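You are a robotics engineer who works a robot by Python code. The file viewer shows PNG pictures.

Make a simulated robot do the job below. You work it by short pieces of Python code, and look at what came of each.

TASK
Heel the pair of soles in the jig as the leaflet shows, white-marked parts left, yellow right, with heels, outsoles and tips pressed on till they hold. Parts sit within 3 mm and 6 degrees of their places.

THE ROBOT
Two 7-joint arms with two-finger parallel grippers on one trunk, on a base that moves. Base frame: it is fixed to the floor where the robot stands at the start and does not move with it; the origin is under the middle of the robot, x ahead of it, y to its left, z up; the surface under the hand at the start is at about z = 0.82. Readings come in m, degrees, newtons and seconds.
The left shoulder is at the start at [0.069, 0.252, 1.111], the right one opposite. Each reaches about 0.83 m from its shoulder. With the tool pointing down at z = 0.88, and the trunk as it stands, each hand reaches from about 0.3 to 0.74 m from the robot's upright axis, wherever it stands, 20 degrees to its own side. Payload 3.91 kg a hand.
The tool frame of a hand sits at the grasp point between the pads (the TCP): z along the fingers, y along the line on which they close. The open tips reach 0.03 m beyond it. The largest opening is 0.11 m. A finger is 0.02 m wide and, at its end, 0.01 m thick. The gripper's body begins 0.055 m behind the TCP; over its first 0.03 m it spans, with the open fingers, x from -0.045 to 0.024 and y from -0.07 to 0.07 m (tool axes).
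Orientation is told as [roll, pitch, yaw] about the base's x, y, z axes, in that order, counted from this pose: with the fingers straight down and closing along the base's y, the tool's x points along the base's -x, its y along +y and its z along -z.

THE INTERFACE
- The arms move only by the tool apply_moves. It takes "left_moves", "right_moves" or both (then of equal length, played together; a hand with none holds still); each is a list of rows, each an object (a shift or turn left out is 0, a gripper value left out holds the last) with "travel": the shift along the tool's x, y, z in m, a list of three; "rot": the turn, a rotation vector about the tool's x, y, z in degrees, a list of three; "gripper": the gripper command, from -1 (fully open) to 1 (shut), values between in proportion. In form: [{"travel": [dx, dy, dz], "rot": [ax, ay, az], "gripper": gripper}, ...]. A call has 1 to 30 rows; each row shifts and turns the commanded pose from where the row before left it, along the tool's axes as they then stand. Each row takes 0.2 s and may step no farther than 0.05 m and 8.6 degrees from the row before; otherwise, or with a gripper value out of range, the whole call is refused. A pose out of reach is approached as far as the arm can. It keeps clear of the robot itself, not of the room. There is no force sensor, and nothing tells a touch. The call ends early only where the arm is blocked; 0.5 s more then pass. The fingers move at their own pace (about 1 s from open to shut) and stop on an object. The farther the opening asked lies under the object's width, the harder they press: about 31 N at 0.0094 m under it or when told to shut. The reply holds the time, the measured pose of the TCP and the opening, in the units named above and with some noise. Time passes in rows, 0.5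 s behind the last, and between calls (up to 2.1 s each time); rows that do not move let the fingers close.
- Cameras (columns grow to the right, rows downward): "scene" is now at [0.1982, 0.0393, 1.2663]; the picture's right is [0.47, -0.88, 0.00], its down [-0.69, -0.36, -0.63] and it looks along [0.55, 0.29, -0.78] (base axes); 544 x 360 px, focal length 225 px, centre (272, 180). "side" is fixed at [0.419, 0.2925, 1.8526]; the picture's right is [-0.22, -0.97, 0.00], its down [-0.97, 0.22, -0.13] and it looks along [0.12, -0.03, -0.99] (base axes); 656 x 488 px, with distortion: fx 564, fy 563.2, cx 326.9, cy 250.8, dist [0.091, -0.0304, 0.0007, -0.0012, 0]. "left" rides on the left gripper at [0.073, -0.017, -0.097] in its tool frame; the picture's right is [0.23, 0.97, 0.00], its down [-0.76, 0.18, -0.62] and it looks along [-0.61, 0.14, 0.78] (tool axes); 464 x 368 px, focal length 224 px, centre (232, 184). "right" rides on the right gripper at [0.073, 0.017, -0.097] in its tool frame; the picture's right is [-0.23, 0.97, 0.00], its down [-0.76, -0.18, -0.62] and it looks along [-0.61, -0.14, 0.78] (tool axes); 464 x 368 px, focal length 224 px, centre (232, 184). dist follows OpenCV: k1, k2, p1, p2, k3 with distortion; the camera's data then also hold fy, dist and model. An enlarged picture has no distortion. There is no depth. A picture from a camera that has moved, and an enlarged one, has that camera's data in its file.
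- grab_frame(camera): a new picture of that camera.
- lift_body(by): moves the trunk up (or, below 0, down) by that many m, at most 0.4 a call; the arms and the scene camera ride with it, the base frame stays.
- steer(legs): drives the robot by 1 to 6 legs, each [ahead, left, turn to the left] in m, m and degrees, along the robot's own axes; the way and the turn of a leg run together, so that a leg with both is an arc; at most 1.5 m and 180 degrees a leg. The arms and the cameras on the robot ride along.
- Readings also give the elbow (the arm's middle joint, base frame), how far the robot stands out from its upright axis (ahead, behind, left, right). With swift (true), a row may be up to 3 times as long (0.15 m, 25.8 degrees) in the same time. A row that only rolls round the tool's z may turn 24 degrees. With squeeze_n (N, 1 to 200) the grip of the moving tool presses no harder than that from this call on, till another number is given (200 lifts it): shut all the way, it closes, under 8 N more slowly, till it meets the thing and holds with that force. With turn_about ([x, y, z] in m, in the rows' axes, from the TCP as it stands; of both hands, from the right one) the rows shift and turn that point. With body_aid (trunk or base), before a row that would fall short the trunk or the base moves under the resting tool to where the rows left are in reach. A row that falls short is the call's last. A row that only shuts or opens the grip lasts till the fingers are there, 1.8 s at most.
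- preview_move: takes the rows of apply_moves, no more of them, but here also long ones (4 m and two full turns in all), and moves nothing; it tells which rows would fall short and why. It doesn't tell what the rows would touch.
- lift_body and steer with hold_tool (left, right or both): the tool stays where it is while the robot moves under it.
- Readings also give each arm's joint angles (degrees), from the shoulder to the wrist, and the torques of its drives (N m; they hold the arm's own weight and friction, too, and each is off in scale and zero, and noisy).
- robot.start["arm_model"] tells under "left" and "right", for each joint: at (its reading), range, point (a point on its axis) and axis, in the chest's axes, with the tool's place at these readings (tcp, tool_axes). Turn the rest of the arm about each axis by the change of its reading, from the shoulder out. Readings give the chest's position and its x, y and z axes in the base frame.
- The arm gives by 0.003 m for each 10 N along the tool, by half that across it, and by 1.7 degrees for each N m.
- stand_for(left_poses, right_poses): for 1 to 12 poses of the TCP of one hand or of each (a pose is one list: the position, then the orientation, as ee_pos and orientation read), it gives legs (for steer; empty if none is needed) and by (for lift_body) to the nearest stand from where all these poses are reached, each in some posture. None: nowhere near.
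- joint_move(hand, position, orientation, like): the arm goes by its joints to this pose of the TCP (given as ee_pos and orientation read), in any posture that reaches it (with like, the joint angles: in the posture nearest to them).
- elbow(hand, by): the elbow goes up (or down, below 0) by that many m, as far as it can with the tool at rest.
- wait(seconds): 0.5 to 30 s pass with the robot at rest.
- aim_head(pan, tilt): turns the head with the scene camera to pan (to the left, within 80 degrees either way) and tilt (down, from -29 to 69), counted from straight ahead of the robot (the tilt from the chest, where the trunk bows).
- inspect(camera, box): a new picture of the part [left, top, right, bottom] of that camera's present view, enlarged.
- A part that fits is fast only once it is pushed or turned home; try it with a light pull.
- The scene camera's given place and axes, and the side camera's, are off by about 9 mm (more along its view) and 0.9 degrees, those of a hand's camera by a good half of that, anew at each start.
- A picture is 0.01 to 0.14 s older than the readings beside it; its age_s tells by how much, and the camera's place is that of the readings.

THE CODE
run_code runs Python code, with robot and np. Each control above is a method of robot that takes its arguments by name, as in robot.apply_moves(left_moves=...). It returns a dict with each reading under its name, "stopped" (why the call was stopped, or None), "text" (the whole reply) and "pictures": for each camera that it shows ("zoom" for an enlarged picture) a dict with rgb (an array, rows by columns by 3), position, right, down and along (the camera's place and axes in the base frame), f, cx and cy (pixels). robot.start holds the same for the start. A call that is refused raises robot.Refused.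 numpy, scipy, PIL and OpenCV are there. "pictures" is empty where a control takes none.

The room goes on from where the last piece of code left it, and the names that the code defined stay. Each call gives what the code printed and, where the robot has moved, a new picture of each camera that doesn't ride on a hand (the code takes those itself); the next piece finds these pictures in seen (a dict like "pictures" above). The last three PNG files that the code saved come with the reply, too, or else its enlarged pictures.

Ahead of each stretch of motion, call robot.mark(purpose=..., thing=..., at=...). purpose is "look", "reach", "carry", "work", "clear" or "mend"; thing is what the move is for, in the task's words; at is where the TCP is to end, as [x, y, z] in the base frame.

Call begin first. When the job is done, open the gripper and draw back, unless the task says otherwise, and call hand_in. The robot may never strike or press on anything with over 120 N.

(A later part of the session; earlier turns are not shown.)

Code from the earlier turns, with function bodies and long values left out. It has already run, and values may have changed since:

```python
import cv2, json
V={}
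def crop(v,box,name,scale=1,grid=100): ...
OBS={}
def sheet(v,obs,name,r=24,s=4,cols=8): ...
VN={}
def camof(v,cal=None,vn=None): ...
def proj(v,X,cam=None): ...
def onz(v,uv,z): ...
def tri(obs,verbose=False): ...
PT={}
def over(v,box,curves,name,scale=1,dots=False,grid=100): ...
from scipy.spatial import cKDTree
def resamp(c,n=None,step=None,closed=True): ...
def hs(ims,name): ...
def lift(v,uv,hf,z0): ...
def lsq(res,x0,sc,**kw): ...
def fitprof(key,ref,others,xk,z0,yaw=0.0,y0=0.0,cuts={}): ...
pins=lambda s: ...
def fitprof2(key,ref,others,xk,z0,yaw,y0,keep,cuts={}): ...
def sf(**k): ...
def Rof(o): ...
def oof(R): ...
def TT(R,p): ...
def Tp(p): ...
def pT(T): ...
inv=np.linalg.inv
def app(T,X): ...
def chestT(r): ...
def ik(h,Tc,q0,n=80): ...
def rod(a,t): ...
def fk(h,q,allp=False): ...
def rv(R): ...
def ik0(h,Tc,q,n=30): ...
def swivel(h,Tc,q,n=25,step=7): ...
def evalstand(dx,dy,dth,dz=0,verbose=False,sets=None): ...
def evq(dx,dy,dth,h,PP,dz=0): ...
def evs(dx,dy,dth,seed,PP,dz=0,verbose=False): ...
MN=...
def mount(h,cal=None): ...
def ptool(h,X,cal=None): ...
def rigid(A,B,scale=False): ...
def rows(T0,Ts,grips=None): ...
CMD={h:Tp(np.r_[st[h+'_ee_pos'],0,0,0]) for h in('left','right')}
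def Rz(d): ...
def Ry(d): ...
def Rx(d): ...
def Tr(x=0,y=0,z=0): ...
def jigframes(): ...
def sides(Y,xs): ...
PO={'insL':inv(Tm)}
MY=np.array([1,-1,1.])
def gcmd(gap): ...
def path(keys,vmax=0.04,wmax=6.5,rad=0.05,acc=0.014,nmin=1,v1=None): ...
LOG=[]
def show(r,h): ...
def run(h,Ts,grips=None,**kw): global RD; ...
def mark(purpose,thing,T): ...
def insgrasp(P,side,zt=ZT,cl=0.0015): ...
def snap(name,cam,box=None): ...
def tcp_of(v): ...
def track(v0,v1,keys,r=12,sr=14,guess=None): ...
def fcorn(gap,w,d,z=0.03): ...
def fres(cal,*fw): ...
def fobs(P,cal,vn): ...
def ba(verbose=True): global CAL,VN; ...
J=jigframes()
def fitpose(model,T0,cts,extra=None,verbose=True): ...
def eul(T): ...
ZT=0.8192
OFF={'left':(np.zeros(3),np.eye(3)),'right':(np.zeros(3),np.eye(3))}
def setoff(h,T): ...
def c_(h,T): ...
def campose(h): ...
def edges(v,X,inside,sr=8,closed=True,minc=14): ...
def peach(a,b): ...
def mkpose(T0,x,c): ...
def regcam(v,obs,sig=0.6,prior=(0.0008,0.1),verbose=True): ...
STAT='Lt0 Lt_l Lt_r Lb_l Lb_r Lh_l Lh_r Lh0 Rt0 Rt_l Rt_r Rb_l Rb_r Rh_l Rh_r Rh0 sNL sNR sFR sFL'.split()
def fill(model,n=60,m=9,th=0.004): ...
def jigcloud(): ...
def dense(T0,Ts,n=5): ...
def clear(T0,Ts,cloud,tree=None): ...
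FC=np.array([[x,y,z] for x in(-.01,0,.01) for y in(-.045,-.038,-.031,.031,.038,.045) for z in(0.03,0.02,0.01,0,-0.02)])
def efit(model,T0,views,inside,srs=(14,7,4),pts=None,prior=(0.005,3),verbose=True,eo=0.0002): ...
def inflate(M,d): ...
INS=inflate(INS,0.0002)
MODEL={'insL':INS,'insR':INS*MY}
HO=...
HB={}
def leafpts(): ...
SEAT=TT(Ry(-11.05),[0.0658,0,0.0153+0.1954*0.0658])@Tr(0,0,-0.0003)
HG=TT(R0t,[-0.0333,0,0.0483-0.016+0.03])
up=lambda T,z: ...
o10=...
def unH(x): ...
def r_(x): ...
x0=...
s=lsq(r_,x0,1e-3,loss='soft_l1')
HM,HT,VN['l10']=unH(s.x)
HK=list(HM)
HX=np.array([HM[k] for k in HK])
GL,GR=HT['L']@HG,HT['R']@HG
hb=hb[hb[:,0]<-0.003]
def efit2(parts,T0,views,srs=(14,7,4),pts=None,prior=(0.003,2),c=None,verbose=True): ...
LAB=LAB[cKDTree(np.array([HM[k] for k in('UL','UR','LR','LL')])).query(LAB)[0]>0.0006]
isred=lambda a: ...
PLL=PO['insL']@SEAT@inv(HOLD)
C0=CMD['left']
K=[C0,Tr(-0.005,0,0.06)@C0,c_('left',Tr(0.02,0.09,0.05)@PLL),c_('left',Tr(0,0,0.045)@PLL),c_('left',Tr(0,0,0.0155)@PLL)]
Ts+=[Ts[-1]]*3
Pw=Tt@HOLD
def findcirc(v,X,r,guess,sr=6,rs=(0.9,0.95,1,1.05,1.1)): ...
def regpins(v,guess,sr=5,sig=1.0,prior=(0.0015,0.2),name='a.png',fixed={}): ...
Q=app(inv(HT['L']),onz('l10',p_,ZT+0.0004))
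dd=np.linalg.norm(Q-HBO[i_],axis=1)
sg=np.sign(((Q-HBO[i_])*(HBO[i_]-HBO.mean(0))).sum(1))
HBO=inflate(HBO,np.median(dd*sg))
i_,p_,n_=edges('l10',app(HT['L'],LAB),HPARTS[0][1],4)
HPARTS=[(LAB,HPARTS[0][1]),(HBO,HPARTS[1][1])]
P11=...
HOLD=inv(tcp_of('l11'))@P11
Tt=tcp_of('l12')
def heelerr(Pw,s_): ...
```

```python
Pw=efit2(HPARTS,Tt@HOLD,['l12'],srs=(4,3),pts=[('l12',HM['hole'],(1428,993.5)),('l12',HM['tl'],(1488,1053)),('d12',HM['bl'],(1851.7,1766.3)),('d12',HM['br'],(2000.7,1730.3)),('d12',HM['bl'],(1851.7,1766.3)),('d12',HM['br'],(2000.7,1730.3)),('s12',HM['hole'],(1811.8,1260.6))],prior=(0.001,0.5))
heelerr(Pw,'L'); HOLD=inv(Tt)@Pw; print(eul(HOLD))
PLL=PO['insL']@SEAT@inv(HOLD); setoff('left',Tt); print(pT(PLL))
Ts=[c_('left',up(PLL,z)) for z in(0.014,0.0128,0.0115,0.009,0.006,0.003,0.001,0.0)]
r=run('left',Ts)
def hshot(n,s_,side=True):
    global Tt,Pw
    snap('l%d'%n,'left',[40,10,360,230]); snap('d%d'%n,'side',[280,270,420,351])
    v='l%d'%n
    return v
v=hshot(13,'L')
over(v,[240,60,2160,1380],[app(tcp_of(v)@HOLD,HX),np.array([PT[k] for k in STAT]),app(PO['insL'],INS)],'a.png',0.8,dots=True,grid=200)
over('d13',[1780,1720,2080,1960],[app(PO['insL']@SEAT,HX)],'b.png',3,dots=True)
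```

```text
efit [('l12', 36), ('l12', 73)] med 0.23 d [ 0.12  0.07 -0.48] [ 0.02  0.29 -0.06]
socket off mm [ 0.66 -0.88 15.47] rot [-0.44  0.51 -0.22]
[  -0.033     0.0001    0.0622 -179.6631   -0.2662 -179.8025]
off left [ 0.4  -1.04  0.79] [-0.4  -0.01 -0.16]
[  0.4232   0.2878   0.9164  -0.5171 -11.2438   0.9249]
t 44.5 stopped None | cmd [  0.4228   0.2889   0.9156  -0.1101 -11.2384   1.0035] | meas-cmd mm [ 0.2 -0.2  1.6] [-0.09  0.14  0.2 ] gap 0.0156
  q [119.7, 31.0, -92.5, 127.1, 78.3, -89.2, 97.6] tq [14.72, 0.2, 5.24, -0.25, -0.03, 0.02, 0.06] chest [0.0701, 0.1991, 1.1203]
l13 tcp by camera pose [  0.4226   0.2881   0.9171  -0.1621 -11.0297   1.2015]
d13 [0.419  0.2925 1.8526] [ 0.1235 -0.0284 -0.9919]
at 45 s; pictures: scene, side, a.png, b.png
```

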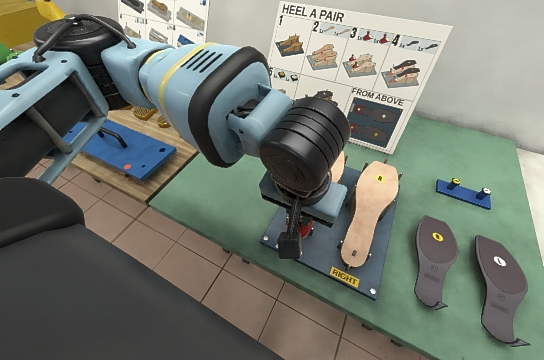

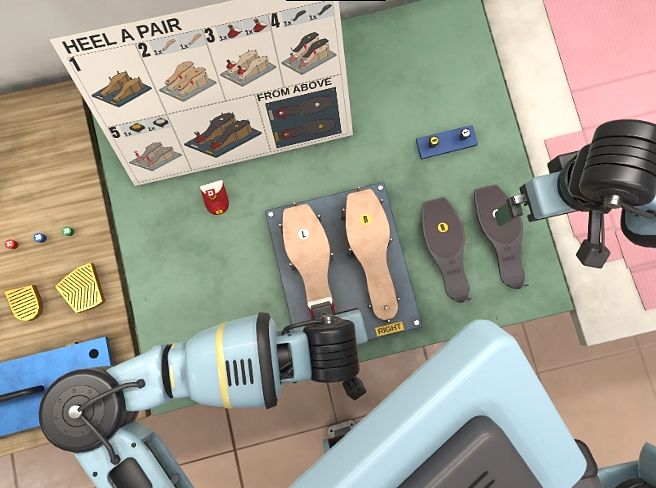

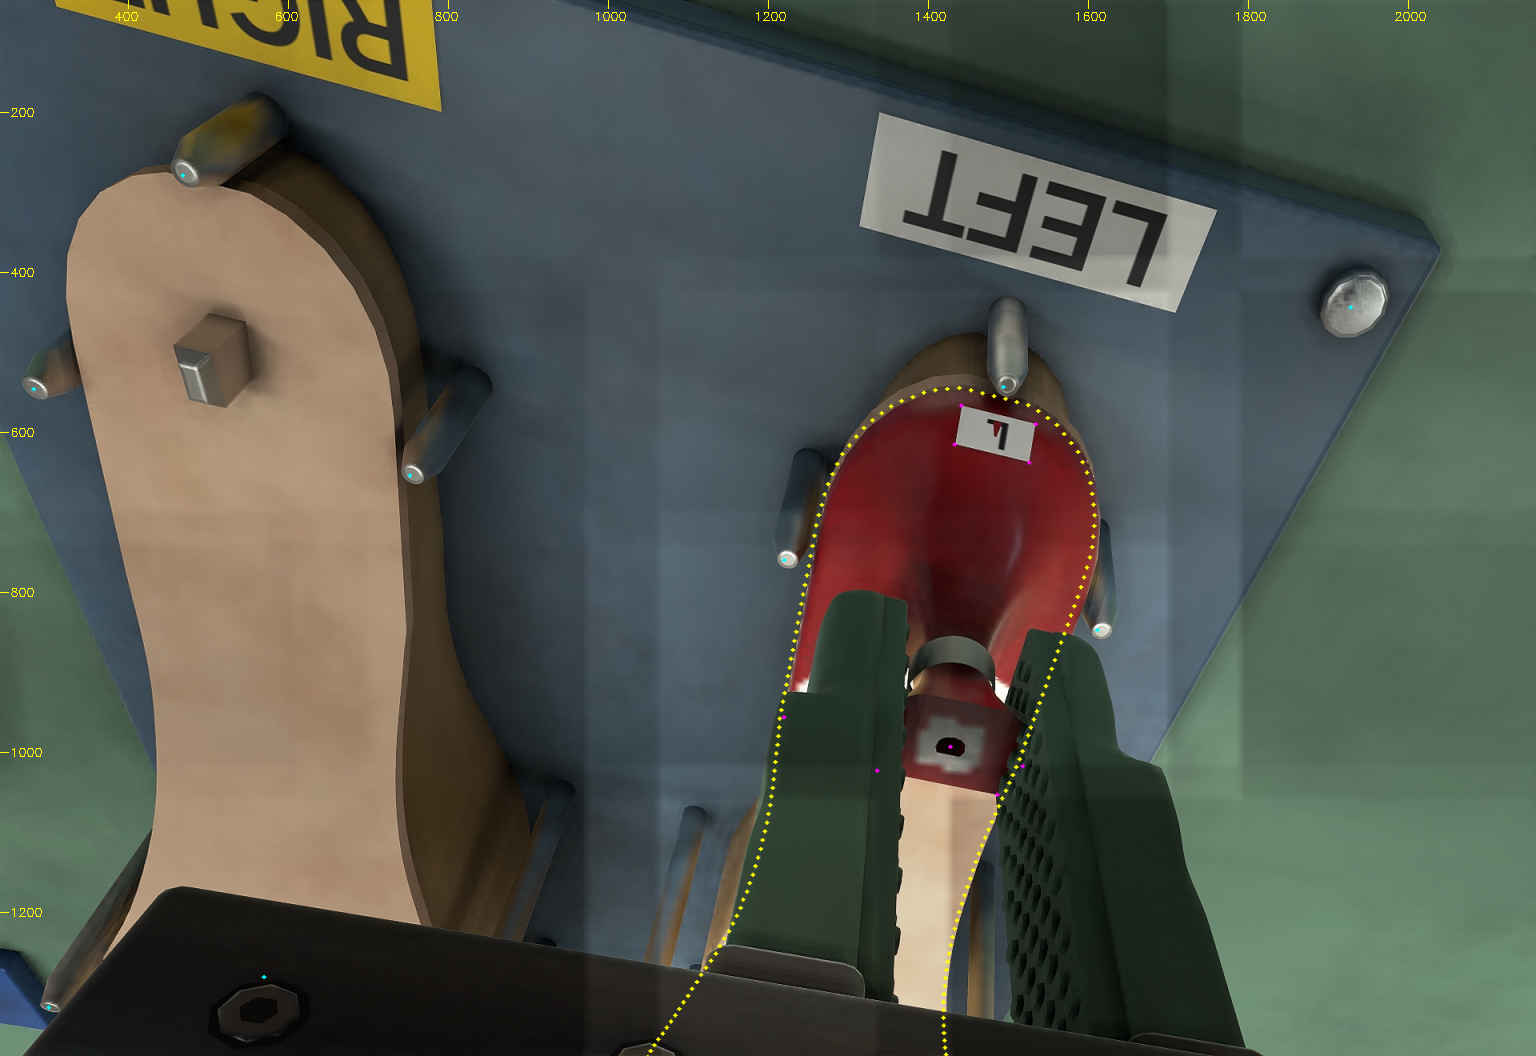

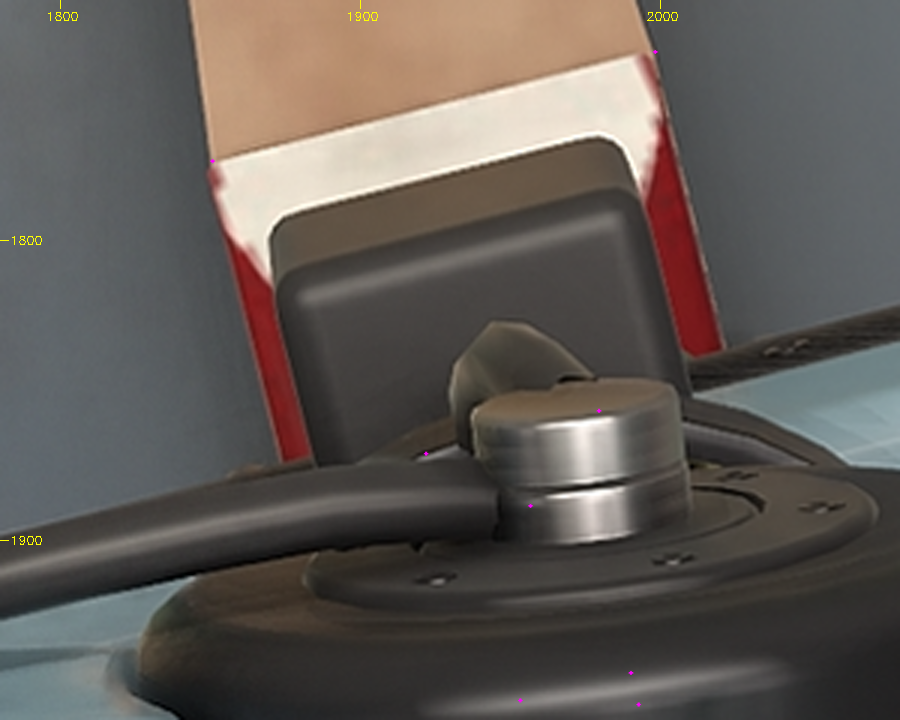

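```python
def autoreg(v,keys,sr=9,name=None,prior=(0.0015,0.2)):
    g={k:proj(v,PT[k]) for k in keys}
    o,im=regpins(v,g,sr=sr,name=name,prior=prior); return o
KL=['Rh0','Rh_r','Rh_l','Lh0','Lh_r','Lh_l','sNL']
autoreg('l13',KL); Tt=tcp_of('l13'); print(pT(Tt)); heelerr(Tt@HOLD,'L')
CS=CMD['left'].copy()
def pressrows(C,depths,fx=0.09): return [Tr(fx*d,0,-d)@C for d in depths]
mark('work','white-marked heel',PLL)
r=run('left',pressrows(CS,[0.003,0.006,0.009,0.011,0.012,0.012,0.012]))
v=hshot(14,'L'); autoreg(v,KL); Tt=tcp_of(v); print(pT(Tt))
Pw=efit2(HPARTS,PO['insL']@SEAT,[v],srs=(8,4),prior=(0.001,0.5)); heelerr(Pw,'L'); print(eul(inv(Tt)@Pw))
over(v,[1100,380,1800,1200],[app(Tt@HOLD,HX),np.array([PT[k] for k in STAT]),app(PO['insL'],INS)],'a.png',1.3,dots=True,grid=200)
```

```text
reg l13 7 rms 0.71 [ 0.33 -0.02 -0.14] [-0.15 -0.07 -0.04]
{'Rh0': [0.6, -0.4], 'Rh_r': [-0.3, 1.5], 'Rh_l': [-0.4, 0.1], 'Lh0': [0.3, -0.2], 'Lh_r': [-0.2, -0.2], 'Lh_l': [-0.6, -1.5], 'sNL': [0.4, 0.9]}
[  0.4231   0.2878   0.917   -0.3188 -11.094    1.1915]
socket off mm [-0.28  0.2   0.63] rot [0.19 0.15 0.31]
t 46.0 stopped None | cmd [  0.4239   0.2889   0.9036  -0.1101 -11.2384   1.0035] | meas-cmd mm [-0.1  0.7  8.8] [-0.09 -0.36  0.2 ] gap 0.0156
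  q [119.9, 30.8, -93.6, 127.0, 77.4, -88.3, 97.9] tq [9.75, -0.65, 1.77, -1.71, -0.12, 0.7, 0.0] chest [0.07, 0.1991, 1.1215]
l14 tcp by camera pose [  0.4231   0.2876   0.9127  -0.2946 -11.4154   1.281 ]
d14 [0.419  0.2925 1.8526] [ 0.1235 -0.0284 -0.9919]
reg l14 7 rms 0.60 [-0.16  0.16 -0.21] [-0.05 -0.07 -0.1 ]
{'Rh0': [0.7, -0.5], 'Rh_r': [-0.3, 1.4], 'Rh_l': [-0.7, -0.3], 'Lh0': [-0.1, -0.1], 'Lh_r': [0.1, 0.2], 'Lh_l': [-0.1, -1.1], 'sNL': [0.3, 0.6]}
[  0.4231   0.2875   0.9126  -0.3477 -11.4815   1.1908]
efit [('l14', 36), ('l14', 73)] med 0.23 d [-0.66 -0.15  0.15] [ 1.18 -0.54  0.03]
socket off mm [-0.66 -0.11  0.04] rot [ 1.15 -0.54  0.25]
[  -0.033    -0.0001    0.0581 -178.7094    0.0356 -179.5679]
at 46 s; pictures: scene, side, a.png
```

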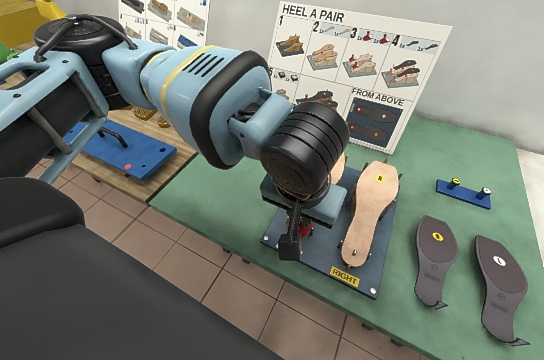

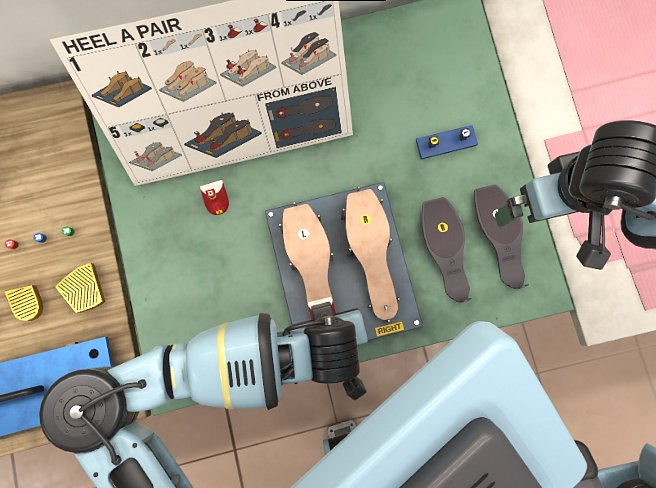

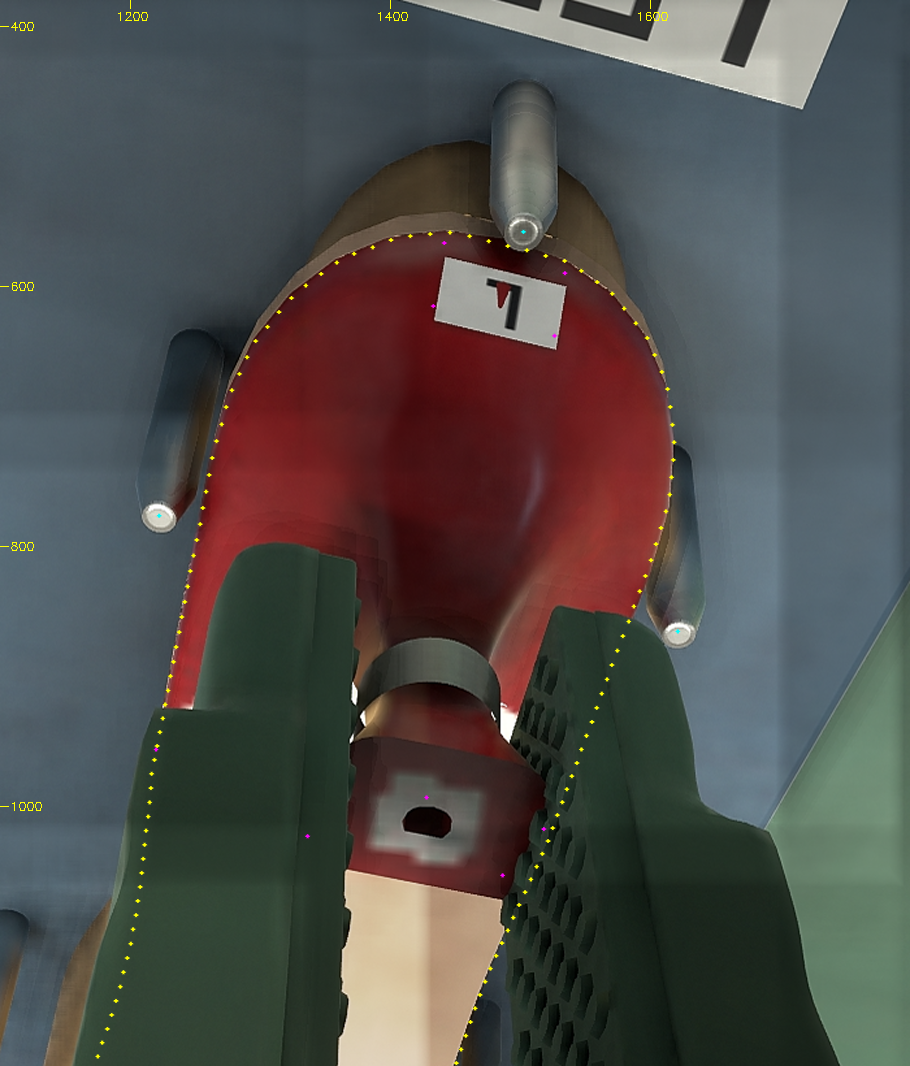

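```python
def force(h,r1,r0):
    Cn=chestT(r1); E,p,a=fk(h,np.array(r1[h+'_joint angles']),True); Jm=np.vstack([np.cross(a,E[:3,3]-p).T,a.T])
    dt=np.array(r1[h+'_joint torques'])-np.array(r0[h+'_joint torques']); F=np.linalg.lstsq(Jm[:3].T,dt,rcond=None)[0]
    F2=np.linalg.lstsq(Jm[:3].T,dt*np.array([1,1,1,1,1,1,1]),rcond=None)[0]
    return Cn[:3,:3]@F,Jm[:3].T@(Cn[:3,:3].T@[0,0,1]),dt
print(force('left',LOG[-1][2],LOG[-2][2]))
HOLD=inv(Tt)@PO['insL']@SEAT; CN=c_('left',Tt); CN=TT(CS[:3,:3],[CS[0,3],CS[1,3],CN[2,3]]); print(pT(CN))
r=run('left',[Tr(0.0006,0,-0.004)@CN,CN,up(CN,0.002),up(CN,0.003),up(CN,0.003)])
v=hshot(15,'L'); autoreg(v,KL); Tt=tcp_of(v); print(pT(Tt)); print(force('left',LOG[-1][2],LOG[-3][2]))
heelerr(Tt@HOLD,'L')
snap('d15b','side',[260,180,370,260]); snap('s15','scene',[290,130,400,290]); regcam('s15',track('s9','s15',list(OBS['s9'])))
hs([over('l14',[1150,400,1750,900],[app(PO['insL'],INS)],None,1.4,dots=True,grid=200),over(v,[1150,400,1750,900],[app(PO['insL'],INS)],None,1.4,dots=True,grid=200)],'a.png')
hs([over('s15',[1900,820,2150,1150],[app(PO['insL'],INS)],None,3,dots=True),over('d15b',[1660,1150,2030,1480],[app(PO['insL'],INS)],None,2.5,dots=True)],'b.png')
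```

```text
(array([  4.4731,  -4.7831, -16.4556]), array([ 0.3359,  0.0029,  0.3124,  0.0024, -0.0378, -0.0044, -0.    ]), array([-4.97, -0.85, -3.47, -1.46, -0.09,  0.68, -0.06]))
[  0.4228   0.2889   0.9118  -0.1101 -11.2384   1.0035]
t 47.1 stopped None | cmd [  0.4228   0.2889   0.9148  -0.1101 -11.2384   1.0035] | meas-cmd mm [-0.  -1.3 -0.7] [0.01 0.34 0.4 ] gap 0.0156
  q [120.1, 30.7, -93.2, 126.8, 78.4, -88.6, 97.7] tq [16.5, -0.31, 6.21, -0.34, -0.19, 0.02, 0.01] chest [0.0718, 0.1992, 1.121]
l15 tcp by camera pose [  0.4234   0.2867   0.9142  -0.2003 -10.8411   1.1705]
d15 [0.419  0.2925 1.8526] [ 0.1235 -0.0284 -0.9919]
reg l15 7 rms 1.14 [ 0.04 -0.44  0.64] [0.05 0.05 0.23]
{'Rh0': [2.2, -0.5], 'Rh_r': [-0.3, 0.8], 'Rh_l': [-0.5, -0.1], 'Lh0': [-0.2, 1.5], 'Lh_r': [-0.3, 0.2], 'Lh_l': [-2.2, -0.3], 'sNL': [1.7, -1.3]}
[  0.4233   0.2867   0.9148  -0.1531 -10.7943   1.3956]
(array([ 0.2134, -0.7673,  3.9865]), array([ 0.3347,  0.0033,  0.3116,  0.0009, -0.0357, -0.0044, -0.    ]), array([ 1.78, -0.51,  0.97, -0.09, -0.16,  0.  , -0.05]))
socket off mm [-0.51 -0.66  2.18] rot [0.18 0.69 0.25]
d15b [0.419  0.2925 1.8526] [ 0.1235 -0.0284 -0.9919]
s15 [0.2176 0.2386 1.2669] [ 0.5547  0.2933 -0.7787]
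reg s15 9 rms 0.24 [-0.06  0.16 -0.18] [ 0.01 -0.01 -0.01]
at 47 s; pictures: scene, side, a.png, b.png
```

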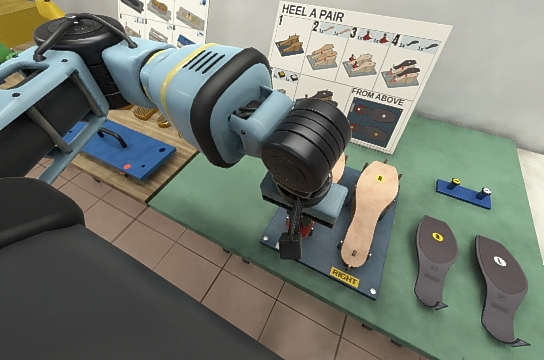

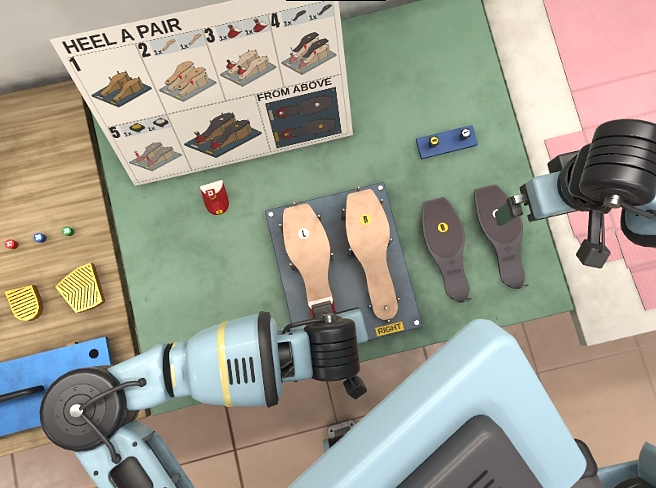

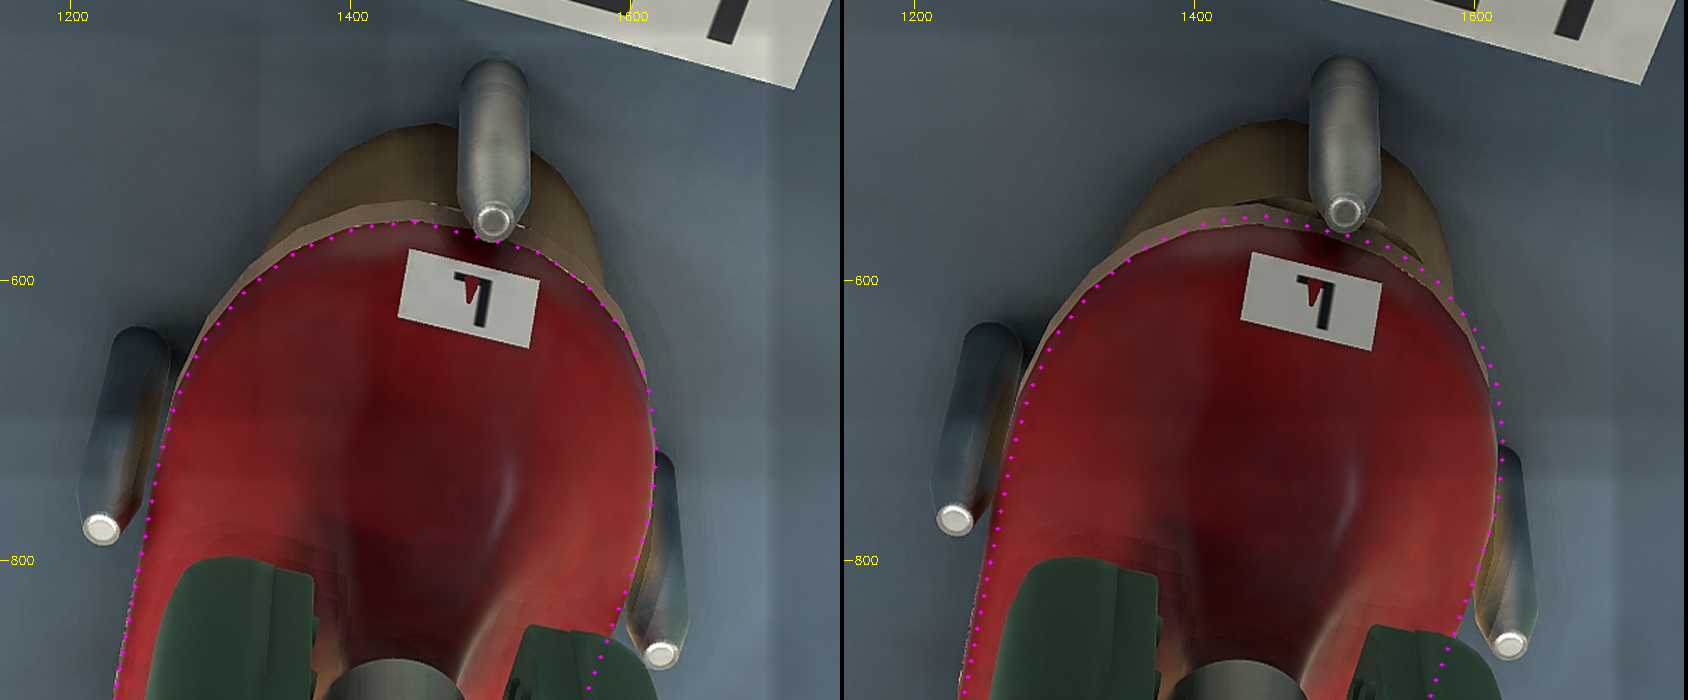

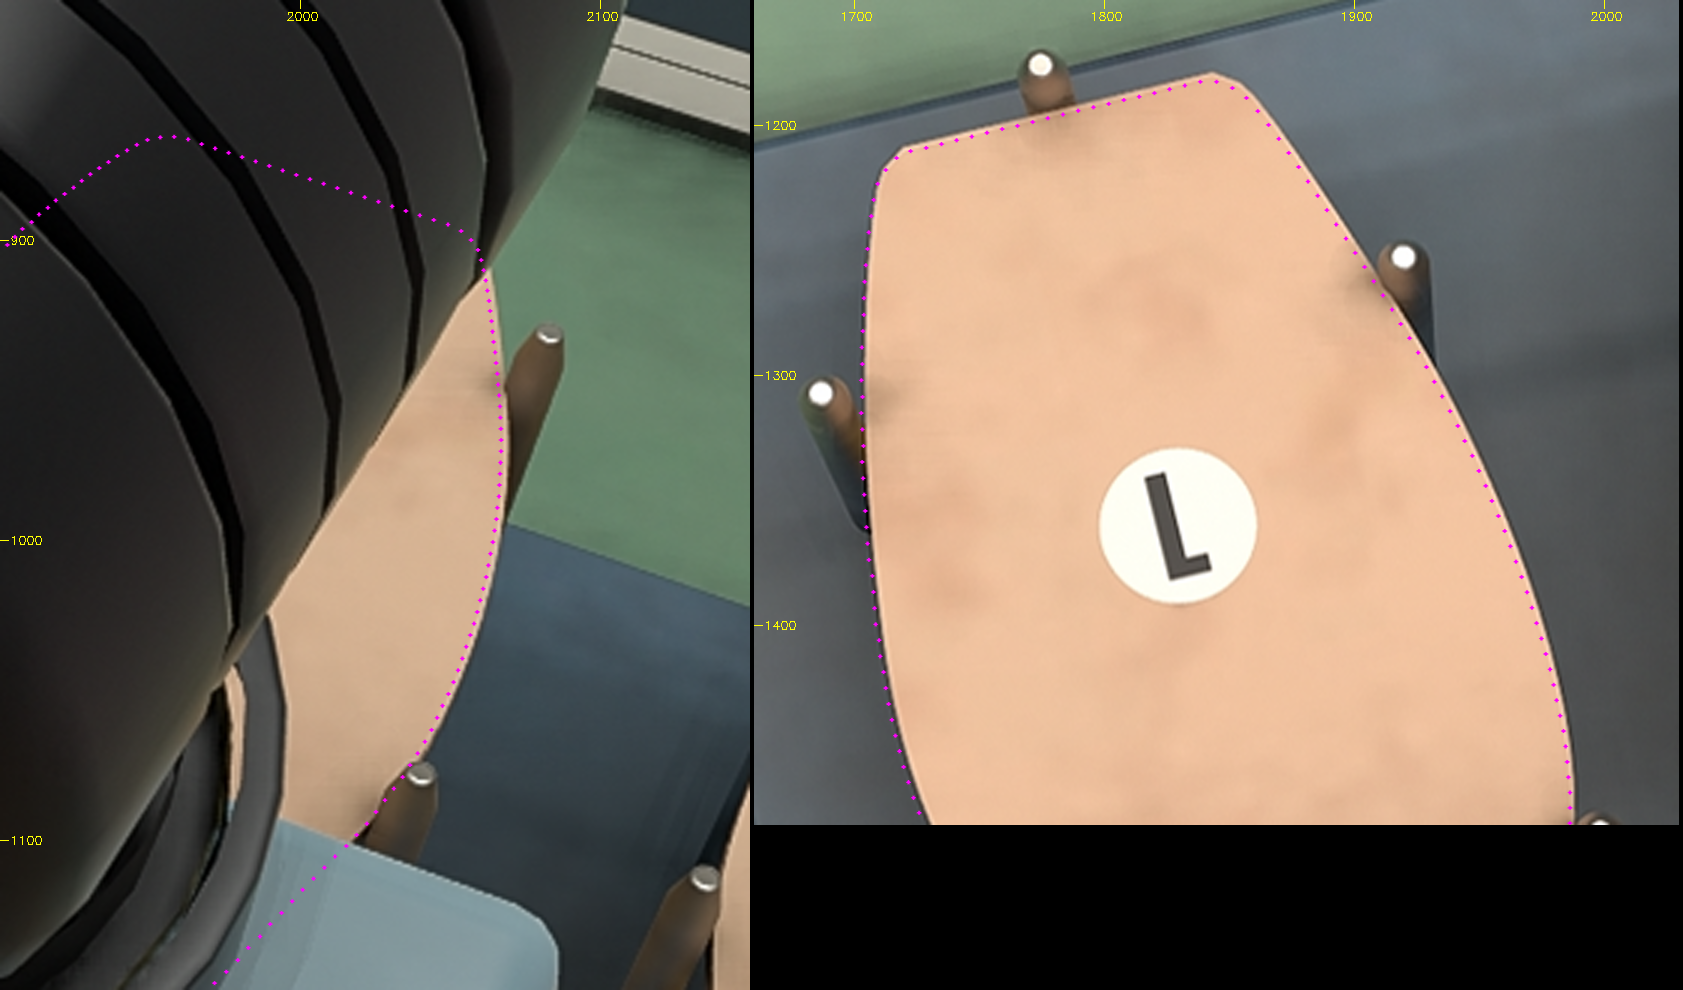

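```python
C0=Tr(0,0.0005,-0.0005)@CN
r=run('left',[up(C0,0.001),C0])
mark('clear','white-marked heel',up(C0,0.05))
r=run('left',[C0],[gcmd(0.038)])
OFF['left']=(np.array([0.0004,-0.0010,-0.0003]),np.eye(3))
GR=HT['R']@HG
K=[C0,C0@Tr(0,0,-0.065),c_('left',Tr(-0.02,-0.01,0.10)@GR),c_('left',up(GR,0.05)),c_('left',GR)]
K=[C0,C0@Tr(0,0,-0.065),c_('left',up(GR,0.095)),c_('left',GR)]
Ts=path(K,vmax=0.04,acc=0.011,v1=0.006,rad=[0.035,0.06])
FC2=FC*[1,0.68,1]
print(len(Ts),clear(C0,Ts,FC2),np.round([pT(T)[:3] for T in Ts[:6]],3))
mark('reach','yellow-marked heel',GR)
r=run('left',Ts); T=campose('left'); print((pT(T)-pT(GR))*[1000,1000,1000,1,1,1])
if np.abs(T[:3,3]-GR[:3,3]).max()<0.003:
    r=run('left',[CMD['left']],[1.0])
snap('l16','left',[160,40,320,230]); snap('s16','scene',[215,80,420,310]); snap('d16','side',[240,170,480,370])
regcam('s16',track('s9','s16',list(OBS['s9'])))
for s_ in 'LR':
    PO['ins'+s_]=efit(MODEL['ins'+s_],PO['ins'+s_],['s16','d16'],peach,srs=(5,3)); print(s_,eul(inv(J[s_])@PO['ins'+s_]))
over('l16',[1050,400,1850,1300],[app(HT['R'],HX),app(HT['R'],HBO)],'a.png',1.2,dots=True)
hs([over('s16',[1660,1180,1960,1500],[app(PO['insL']@SEAT,HX)],None,3,dots=True),over('d16',[1800,1700,2100,2020],[app(PO['insL']@SEAT,HX)],None,3,dots=True)],'b.png')
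```

```text
t 47.7 stopped None | cmd [  0.4228   0.2894   0.9113  -0.1101 -11.2384   1.0035] | meas-cmd mm [ 1.1 -1.   0.1] [-0.09  0.04  0.2 ] gap 0.0156
  q [119.8, 30.9, -93.4, 127.1, 77.7, -88.4, 97.7] tq [14.38, 0.27, 4.8, -0.63, -0.02, -0.03, 0.02] chest [0.0716, 0.1991, 1.1211]
t 48.5 stopped None | cmd [  0.4228   0.2894   0.9113  -0.1101 -11.2384   1.0035] | meas-cmd mm [-0.  -0.6  0.1] [0.01 0.04 0.2 ] gap 0.0376
  q [119.8, 30.9, -93.5, 127.1, 77.6, -88.4, 97.8] tq [15.62, -0.56, 5.98, -0.46, -0.07, -0.02, 0.03] chest [0.0718, 0.1992, 1.121]
16 [ 24.   33.6  53.8  76.7  55.4  40.3  38.2  43.2  46.   61.7  88.4 107.1 111.7 112.5 112.5 112.7] [[0.421 0.289 0.919]
 [0.418 0.289 0.937]
 [0.419 0.293 0.965]
 [0.45  0.31  0.975]
 [0.485 0.328 0.975]
 [0.52  0.346 0.976]]
t 52.1 stopped None | cmd [0.6963 0.4365 0.8818 0.     0.     4.8141] | meas-cmd mm [ 0.3 -1.6 -0.2] [-0.1   0.   -0.01] gap 0.0376
  q [115.4, 21.7, -90.2, 48.3, 88.6, -86.7, 31.3] tq [22.88, 1.11, 4.65, 0.04, 0.01, 0.08, 0.03] chest [0.0719, 0.1992, 1.1207]
[-1.3555 -1.1525 -0.1697 -0.0293  0.1265 -0.0563]
t 52.9 stopped None | cmd [0.6963 0.4365 0.8818 0.     0.     4.8141] | meas-cmd mm [ 0.3 -1.4 -0.2] [-0.1  -0.1  -0.01] gap 0.0154
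  q [115.4, 21.7, -90.2, 48.3, 88.6, -86.7, 31.3] tq [23.59, 0.07, 4.53, -0.14, 0.04, -0.02, -0.01] chest [0.0719, 0.1992, 1.1207]
l16 tcp by camera pose [ 0.6952  0.4345  0.8813 -0.0312  0.1161  4.7661]
s16 [0.2177 0.2386 1.2665] [ 0.5547  0.2934 -0.7786]
d16 [0.419  0.2925 1.8526] [ 0.1235 -0.0284 -0.9919]
reg s16 16 rms 0.25 [-0.14  0.12 -0.39] [ 0.01 -0.04  0.  ]
efit {'s16': 217, 'd16': 216} med 0.10 d [ 0.16 -0.36 -0.12] [0.1  0.03 0.02] eo [ 0.06 -0.12]
L [ 0.     -0.0005 -0.0005 -0.0366  0.0978 -0.0387]
efit {'s16': 298, 'd16': 300} med 0.17 d [-0.03  0.03  0.16] [0.17 0.12 0.04] eo [0.17 0.11]
R [-0.001  -0.0001 -0.0004  0.1002  0.0847 -0.0063]
at 53 s; pictures: scene, side, a.png, b.png
```

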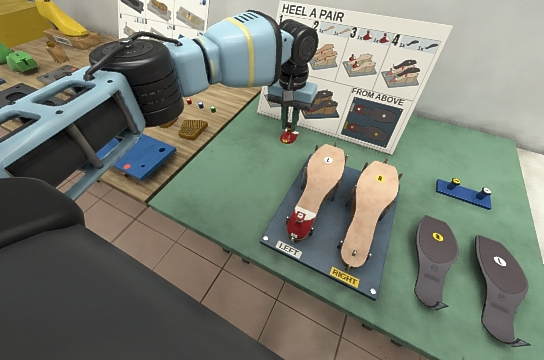

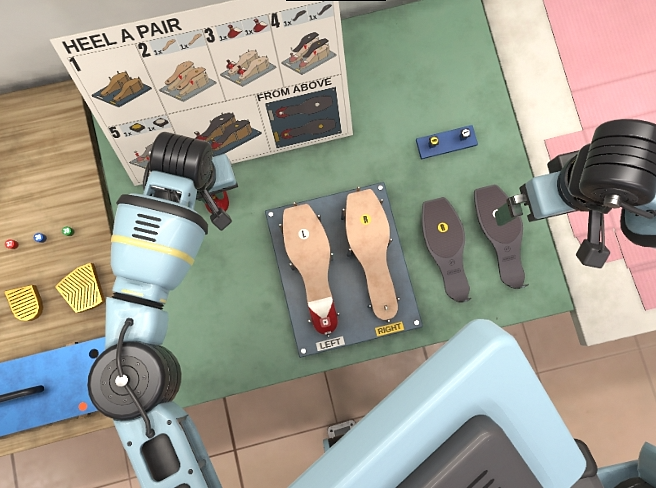

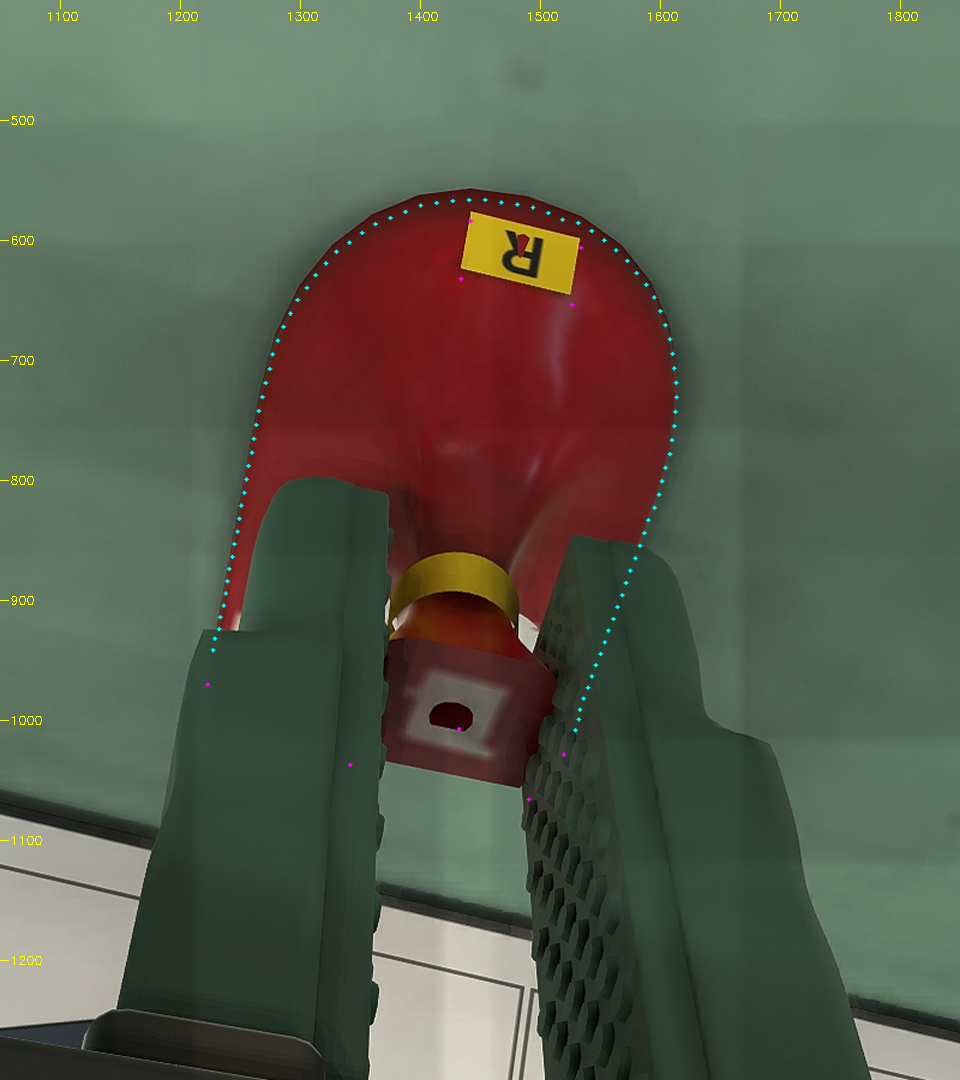

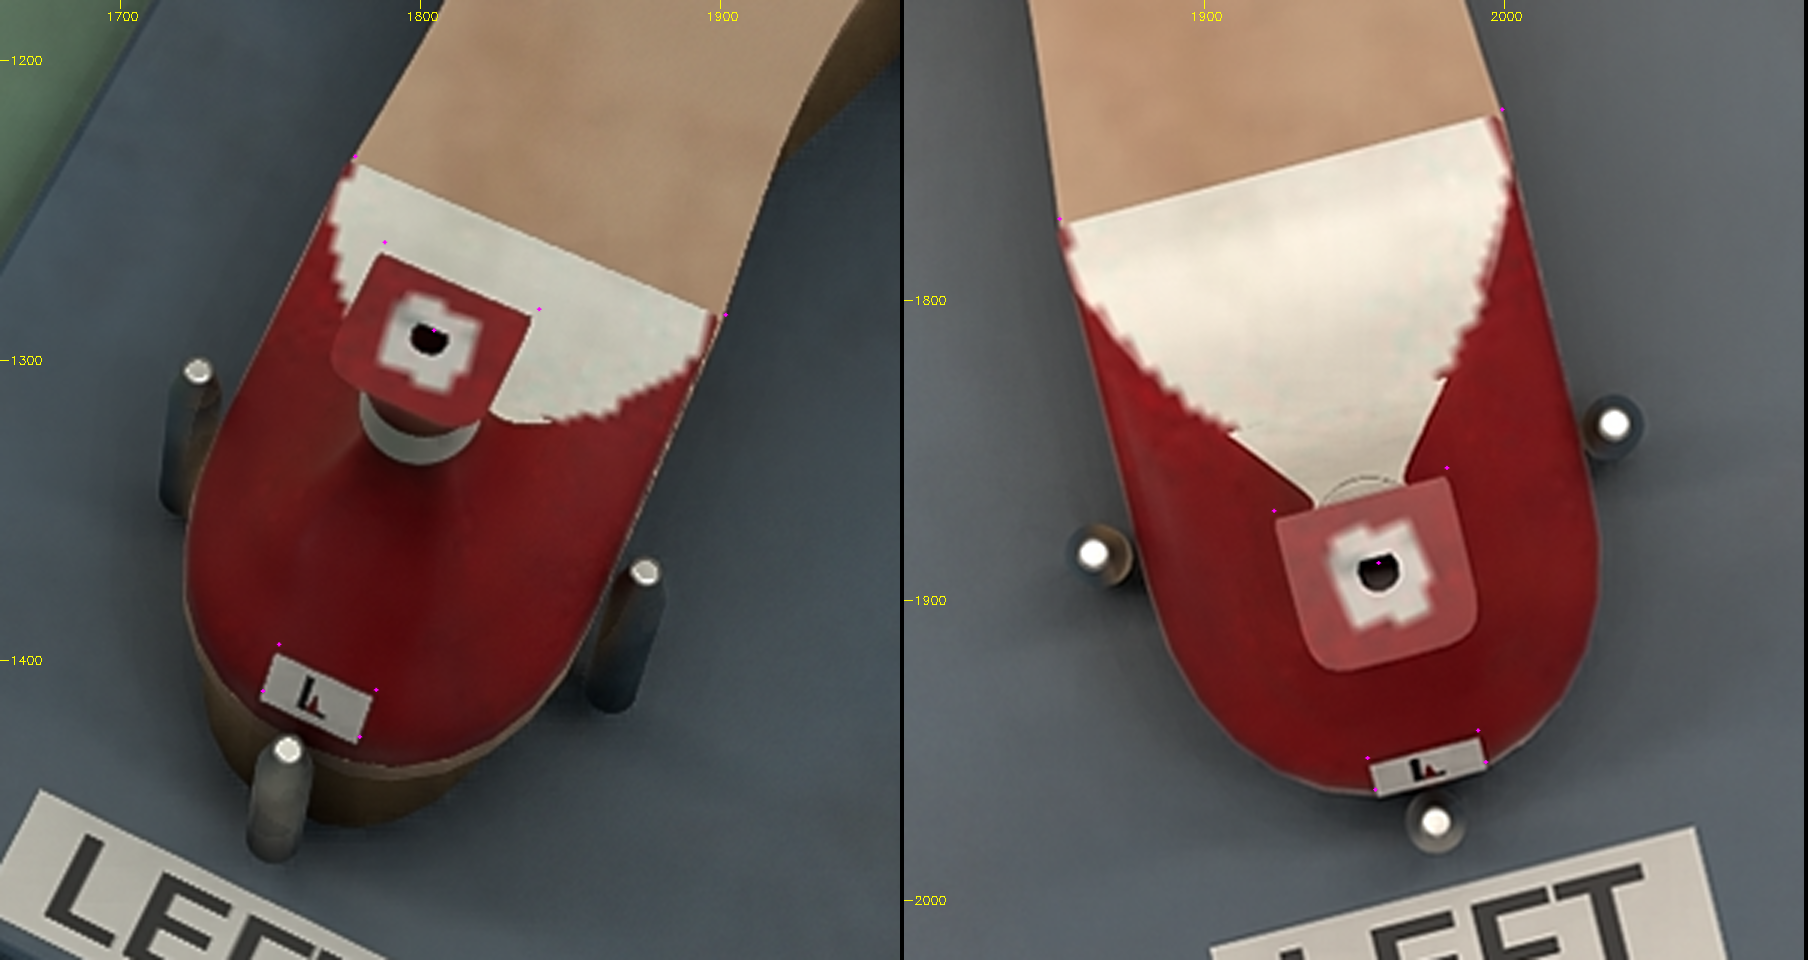

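```python
ob={'s16':dict(bl=(1777.3,1234),br=(1900,1285.7),tl=(1787,1264.3),tr=(1837.3,1285.7),hole=(1803,1293),UL=(1751.7,1397.7),UR=(1784.3,1412.3),LL=(1746.3,1412),LR=(1779,1428)),
    'd16':dict(bl=(1851.7,1775),br=(1998.3,1738.3),tl=(1923.3,1873.3),tr=(1981,1859),hole=(1958,1890.7),UL=(1955,1955.3),UR=(1991.7,1946),LL=(1958,1965.7),LR=(1994.3,1956))}
def ptfit(T0,M,ob,prior=(0.003,2)):
    c=np.mean(list(M.values()),0); pr=np.r_[np.ones(3)*prior[0],np.radians(np.ones(3)*prior[1])]
    s=lsq(lambda x:np.r_[np.concatenate([proj(v,app(mkpose(T0,x,c),M[k]))-uv for v in ob for k,uv in ob[v].items()]),x/pr],np.zeros(6),1e-3,loss='soft_l1')
    print('ptfit rms %.2f'%np.sqrt((s.fun[:-6]**2).mean())); return mkpose(T0,s.x,c)
PO['heelL']=ptfit(PO['insL']@SEAT,HM,ob); heelerr(PO['heelL'],'L'); print(app(inv(PO['insL'])@PO['heelL'],HM['hole']),eul(inv(PO['insL'])@PO['heelL']))
e=eul(inv(PO['insL'])@PO['heelL']); SEAT=TT(Ry(e[4]),[e[0],0,e[2]])
P16=efit2(HPARTS,Tr(-0.0012,-0.0003,0)@HT['R'],['l16'],srs=(8,3),pts=[('l16',HM['hole'],(1426,997.5)),('l16',HM['tl'],(1486,1056))],prior=(0.0007,0.4))
HOLD=inv(tcp_of('l16'))@P16; print(eul(HOLD))
PLR=PO['insR']@SEAT@inv(HOLD); print(pT(PLR))
OFF['left']=(np.array([0.0005,-0.0010,0.0007]),Rx(-0.25))
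C0=CMD['left']
K=[C0,Tr(-0.005,0,0.115)@C0,c_('left',Tr(0.02,0.02,0.082)@PLR),c_('left',up(PLR,0.0155))]
K=[C0,Tr(-0.005,0,0.115)@C0,c_('left',up(PLR,0.082)),c_('left',up(PLR,0.0155))]
Ts=path(K,vmax=0.04,acc=0.01,v1=0.005,rad=[0.06,0.05]); Ts+=[Ts[-1]]*3
heelcloud=lambda T:app(T,np.vstack([hb,[[-0.032+x,y,z] for x in(-.008,0,.008) for y in(-.008,0,.008) for z in(0.02,0.03,0.04,0.049)]]))
print(len(Ts),clear(C0,Ts,app(HOLD,hb)),clear(C0,Ts,app(HOLD,hb),cKDTree(heelcloud(PO['heelL']))))
mark('carry','yellow-marked heel',PLR)
r=run('left',Ts)
snap('l17','left',[60,0,464,240]); snap('s17','scene',[270,150,420,310]); snap('d17','side',[330,250,440,340])
regcam('s17',track('s9','s17',list(OBS['s9'])))
Tt=tcp_of('l17'); Pw=Tt@HOLD
over('l17',[360,0,2784,1440],[app(Pw,HX),np.array([PT[k] for k in STAT]),app(Pw,HBO),app(PO['insL'],INS),app(PO['insR'],INS*MY)],'a.png',0.7,dots=True,grid=200)
hs([over('d17',[2150,1620,2450,1860],[app(Pw,HX)],None,3,dots=True),over('s17',[2020,1330,2260,1620],[app(Pw,HX),app(Pw,HBO)],None,3,dots=True)],'b.png')
```

```text
ptfit rms 0.37
socket off mm [-0.6   0.13 -0.53] rot [-0.06 -0.29  0.24]
[0.0244 0.0002 0.0687] [  0.0652   0.0003   0.0275  -0.0637 -11.3402   0.2532]
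efit [('l16', 36), ('l16', 71)] med 0.17 d [ 0.35 -0.1  -0.04] [ 0.75 -0.24 -0.12]
[  -0.0341    0.0005    0.0619 -179.2193    0.3529 -179.9292]
[  0.4224   0.1776   0.9158  -0.6913 -10.9017   0.7935]
22 [117.4 116.9 116.2 110.9  87.6  55.2  28.3  23.9  26.5  26.6  29.4  34.5  42.2  58.2  50.3  34.   21.4  13.3  10.   10.   10.   10. ] [238.7 236.2 234.7 232.7 215.3 184.3 153.  124.8 102.1  80.4  58.8  51.9  52.5  60.8  70.2  73.9  68.3  65.7  64.8  64.8  64.8  64.8]
t 57.4 stopped None | cmd [  0.4219   0.1786   0.9306  -0.4368 -10.9051   0.7453] | meas-cmd mm [-0.9 -1.1 -0.8] [0.24 0.01 0.15] gap 0.0154
  q [123.5, 10.9, -92.4, 113.2, 82.6, -89.0, 103.3] tq [17.43, 1.02, 6.68, -1.09, -0.07, -0.04, 0.01] chest [0.0721, 0.1989, 1.1182]
l17 tcp by camera pose [  0.4213   0.1773   0.9315  -0.2957 -10.8399   0.7879]
s17 [0.2187 0.2386 1.2635] [ 0.5546  0.2934 -0.7787]
d17 [0.419  0.2925 1.8526] [ 0.1235 -0.0284 -0.9919]
reg s17 6 rms 0.28 [ 0.14  0.08 -0.47] [ 0.01 -0.    0.02]
at 57 s; pictures: scene, side, a.png, b.png
```

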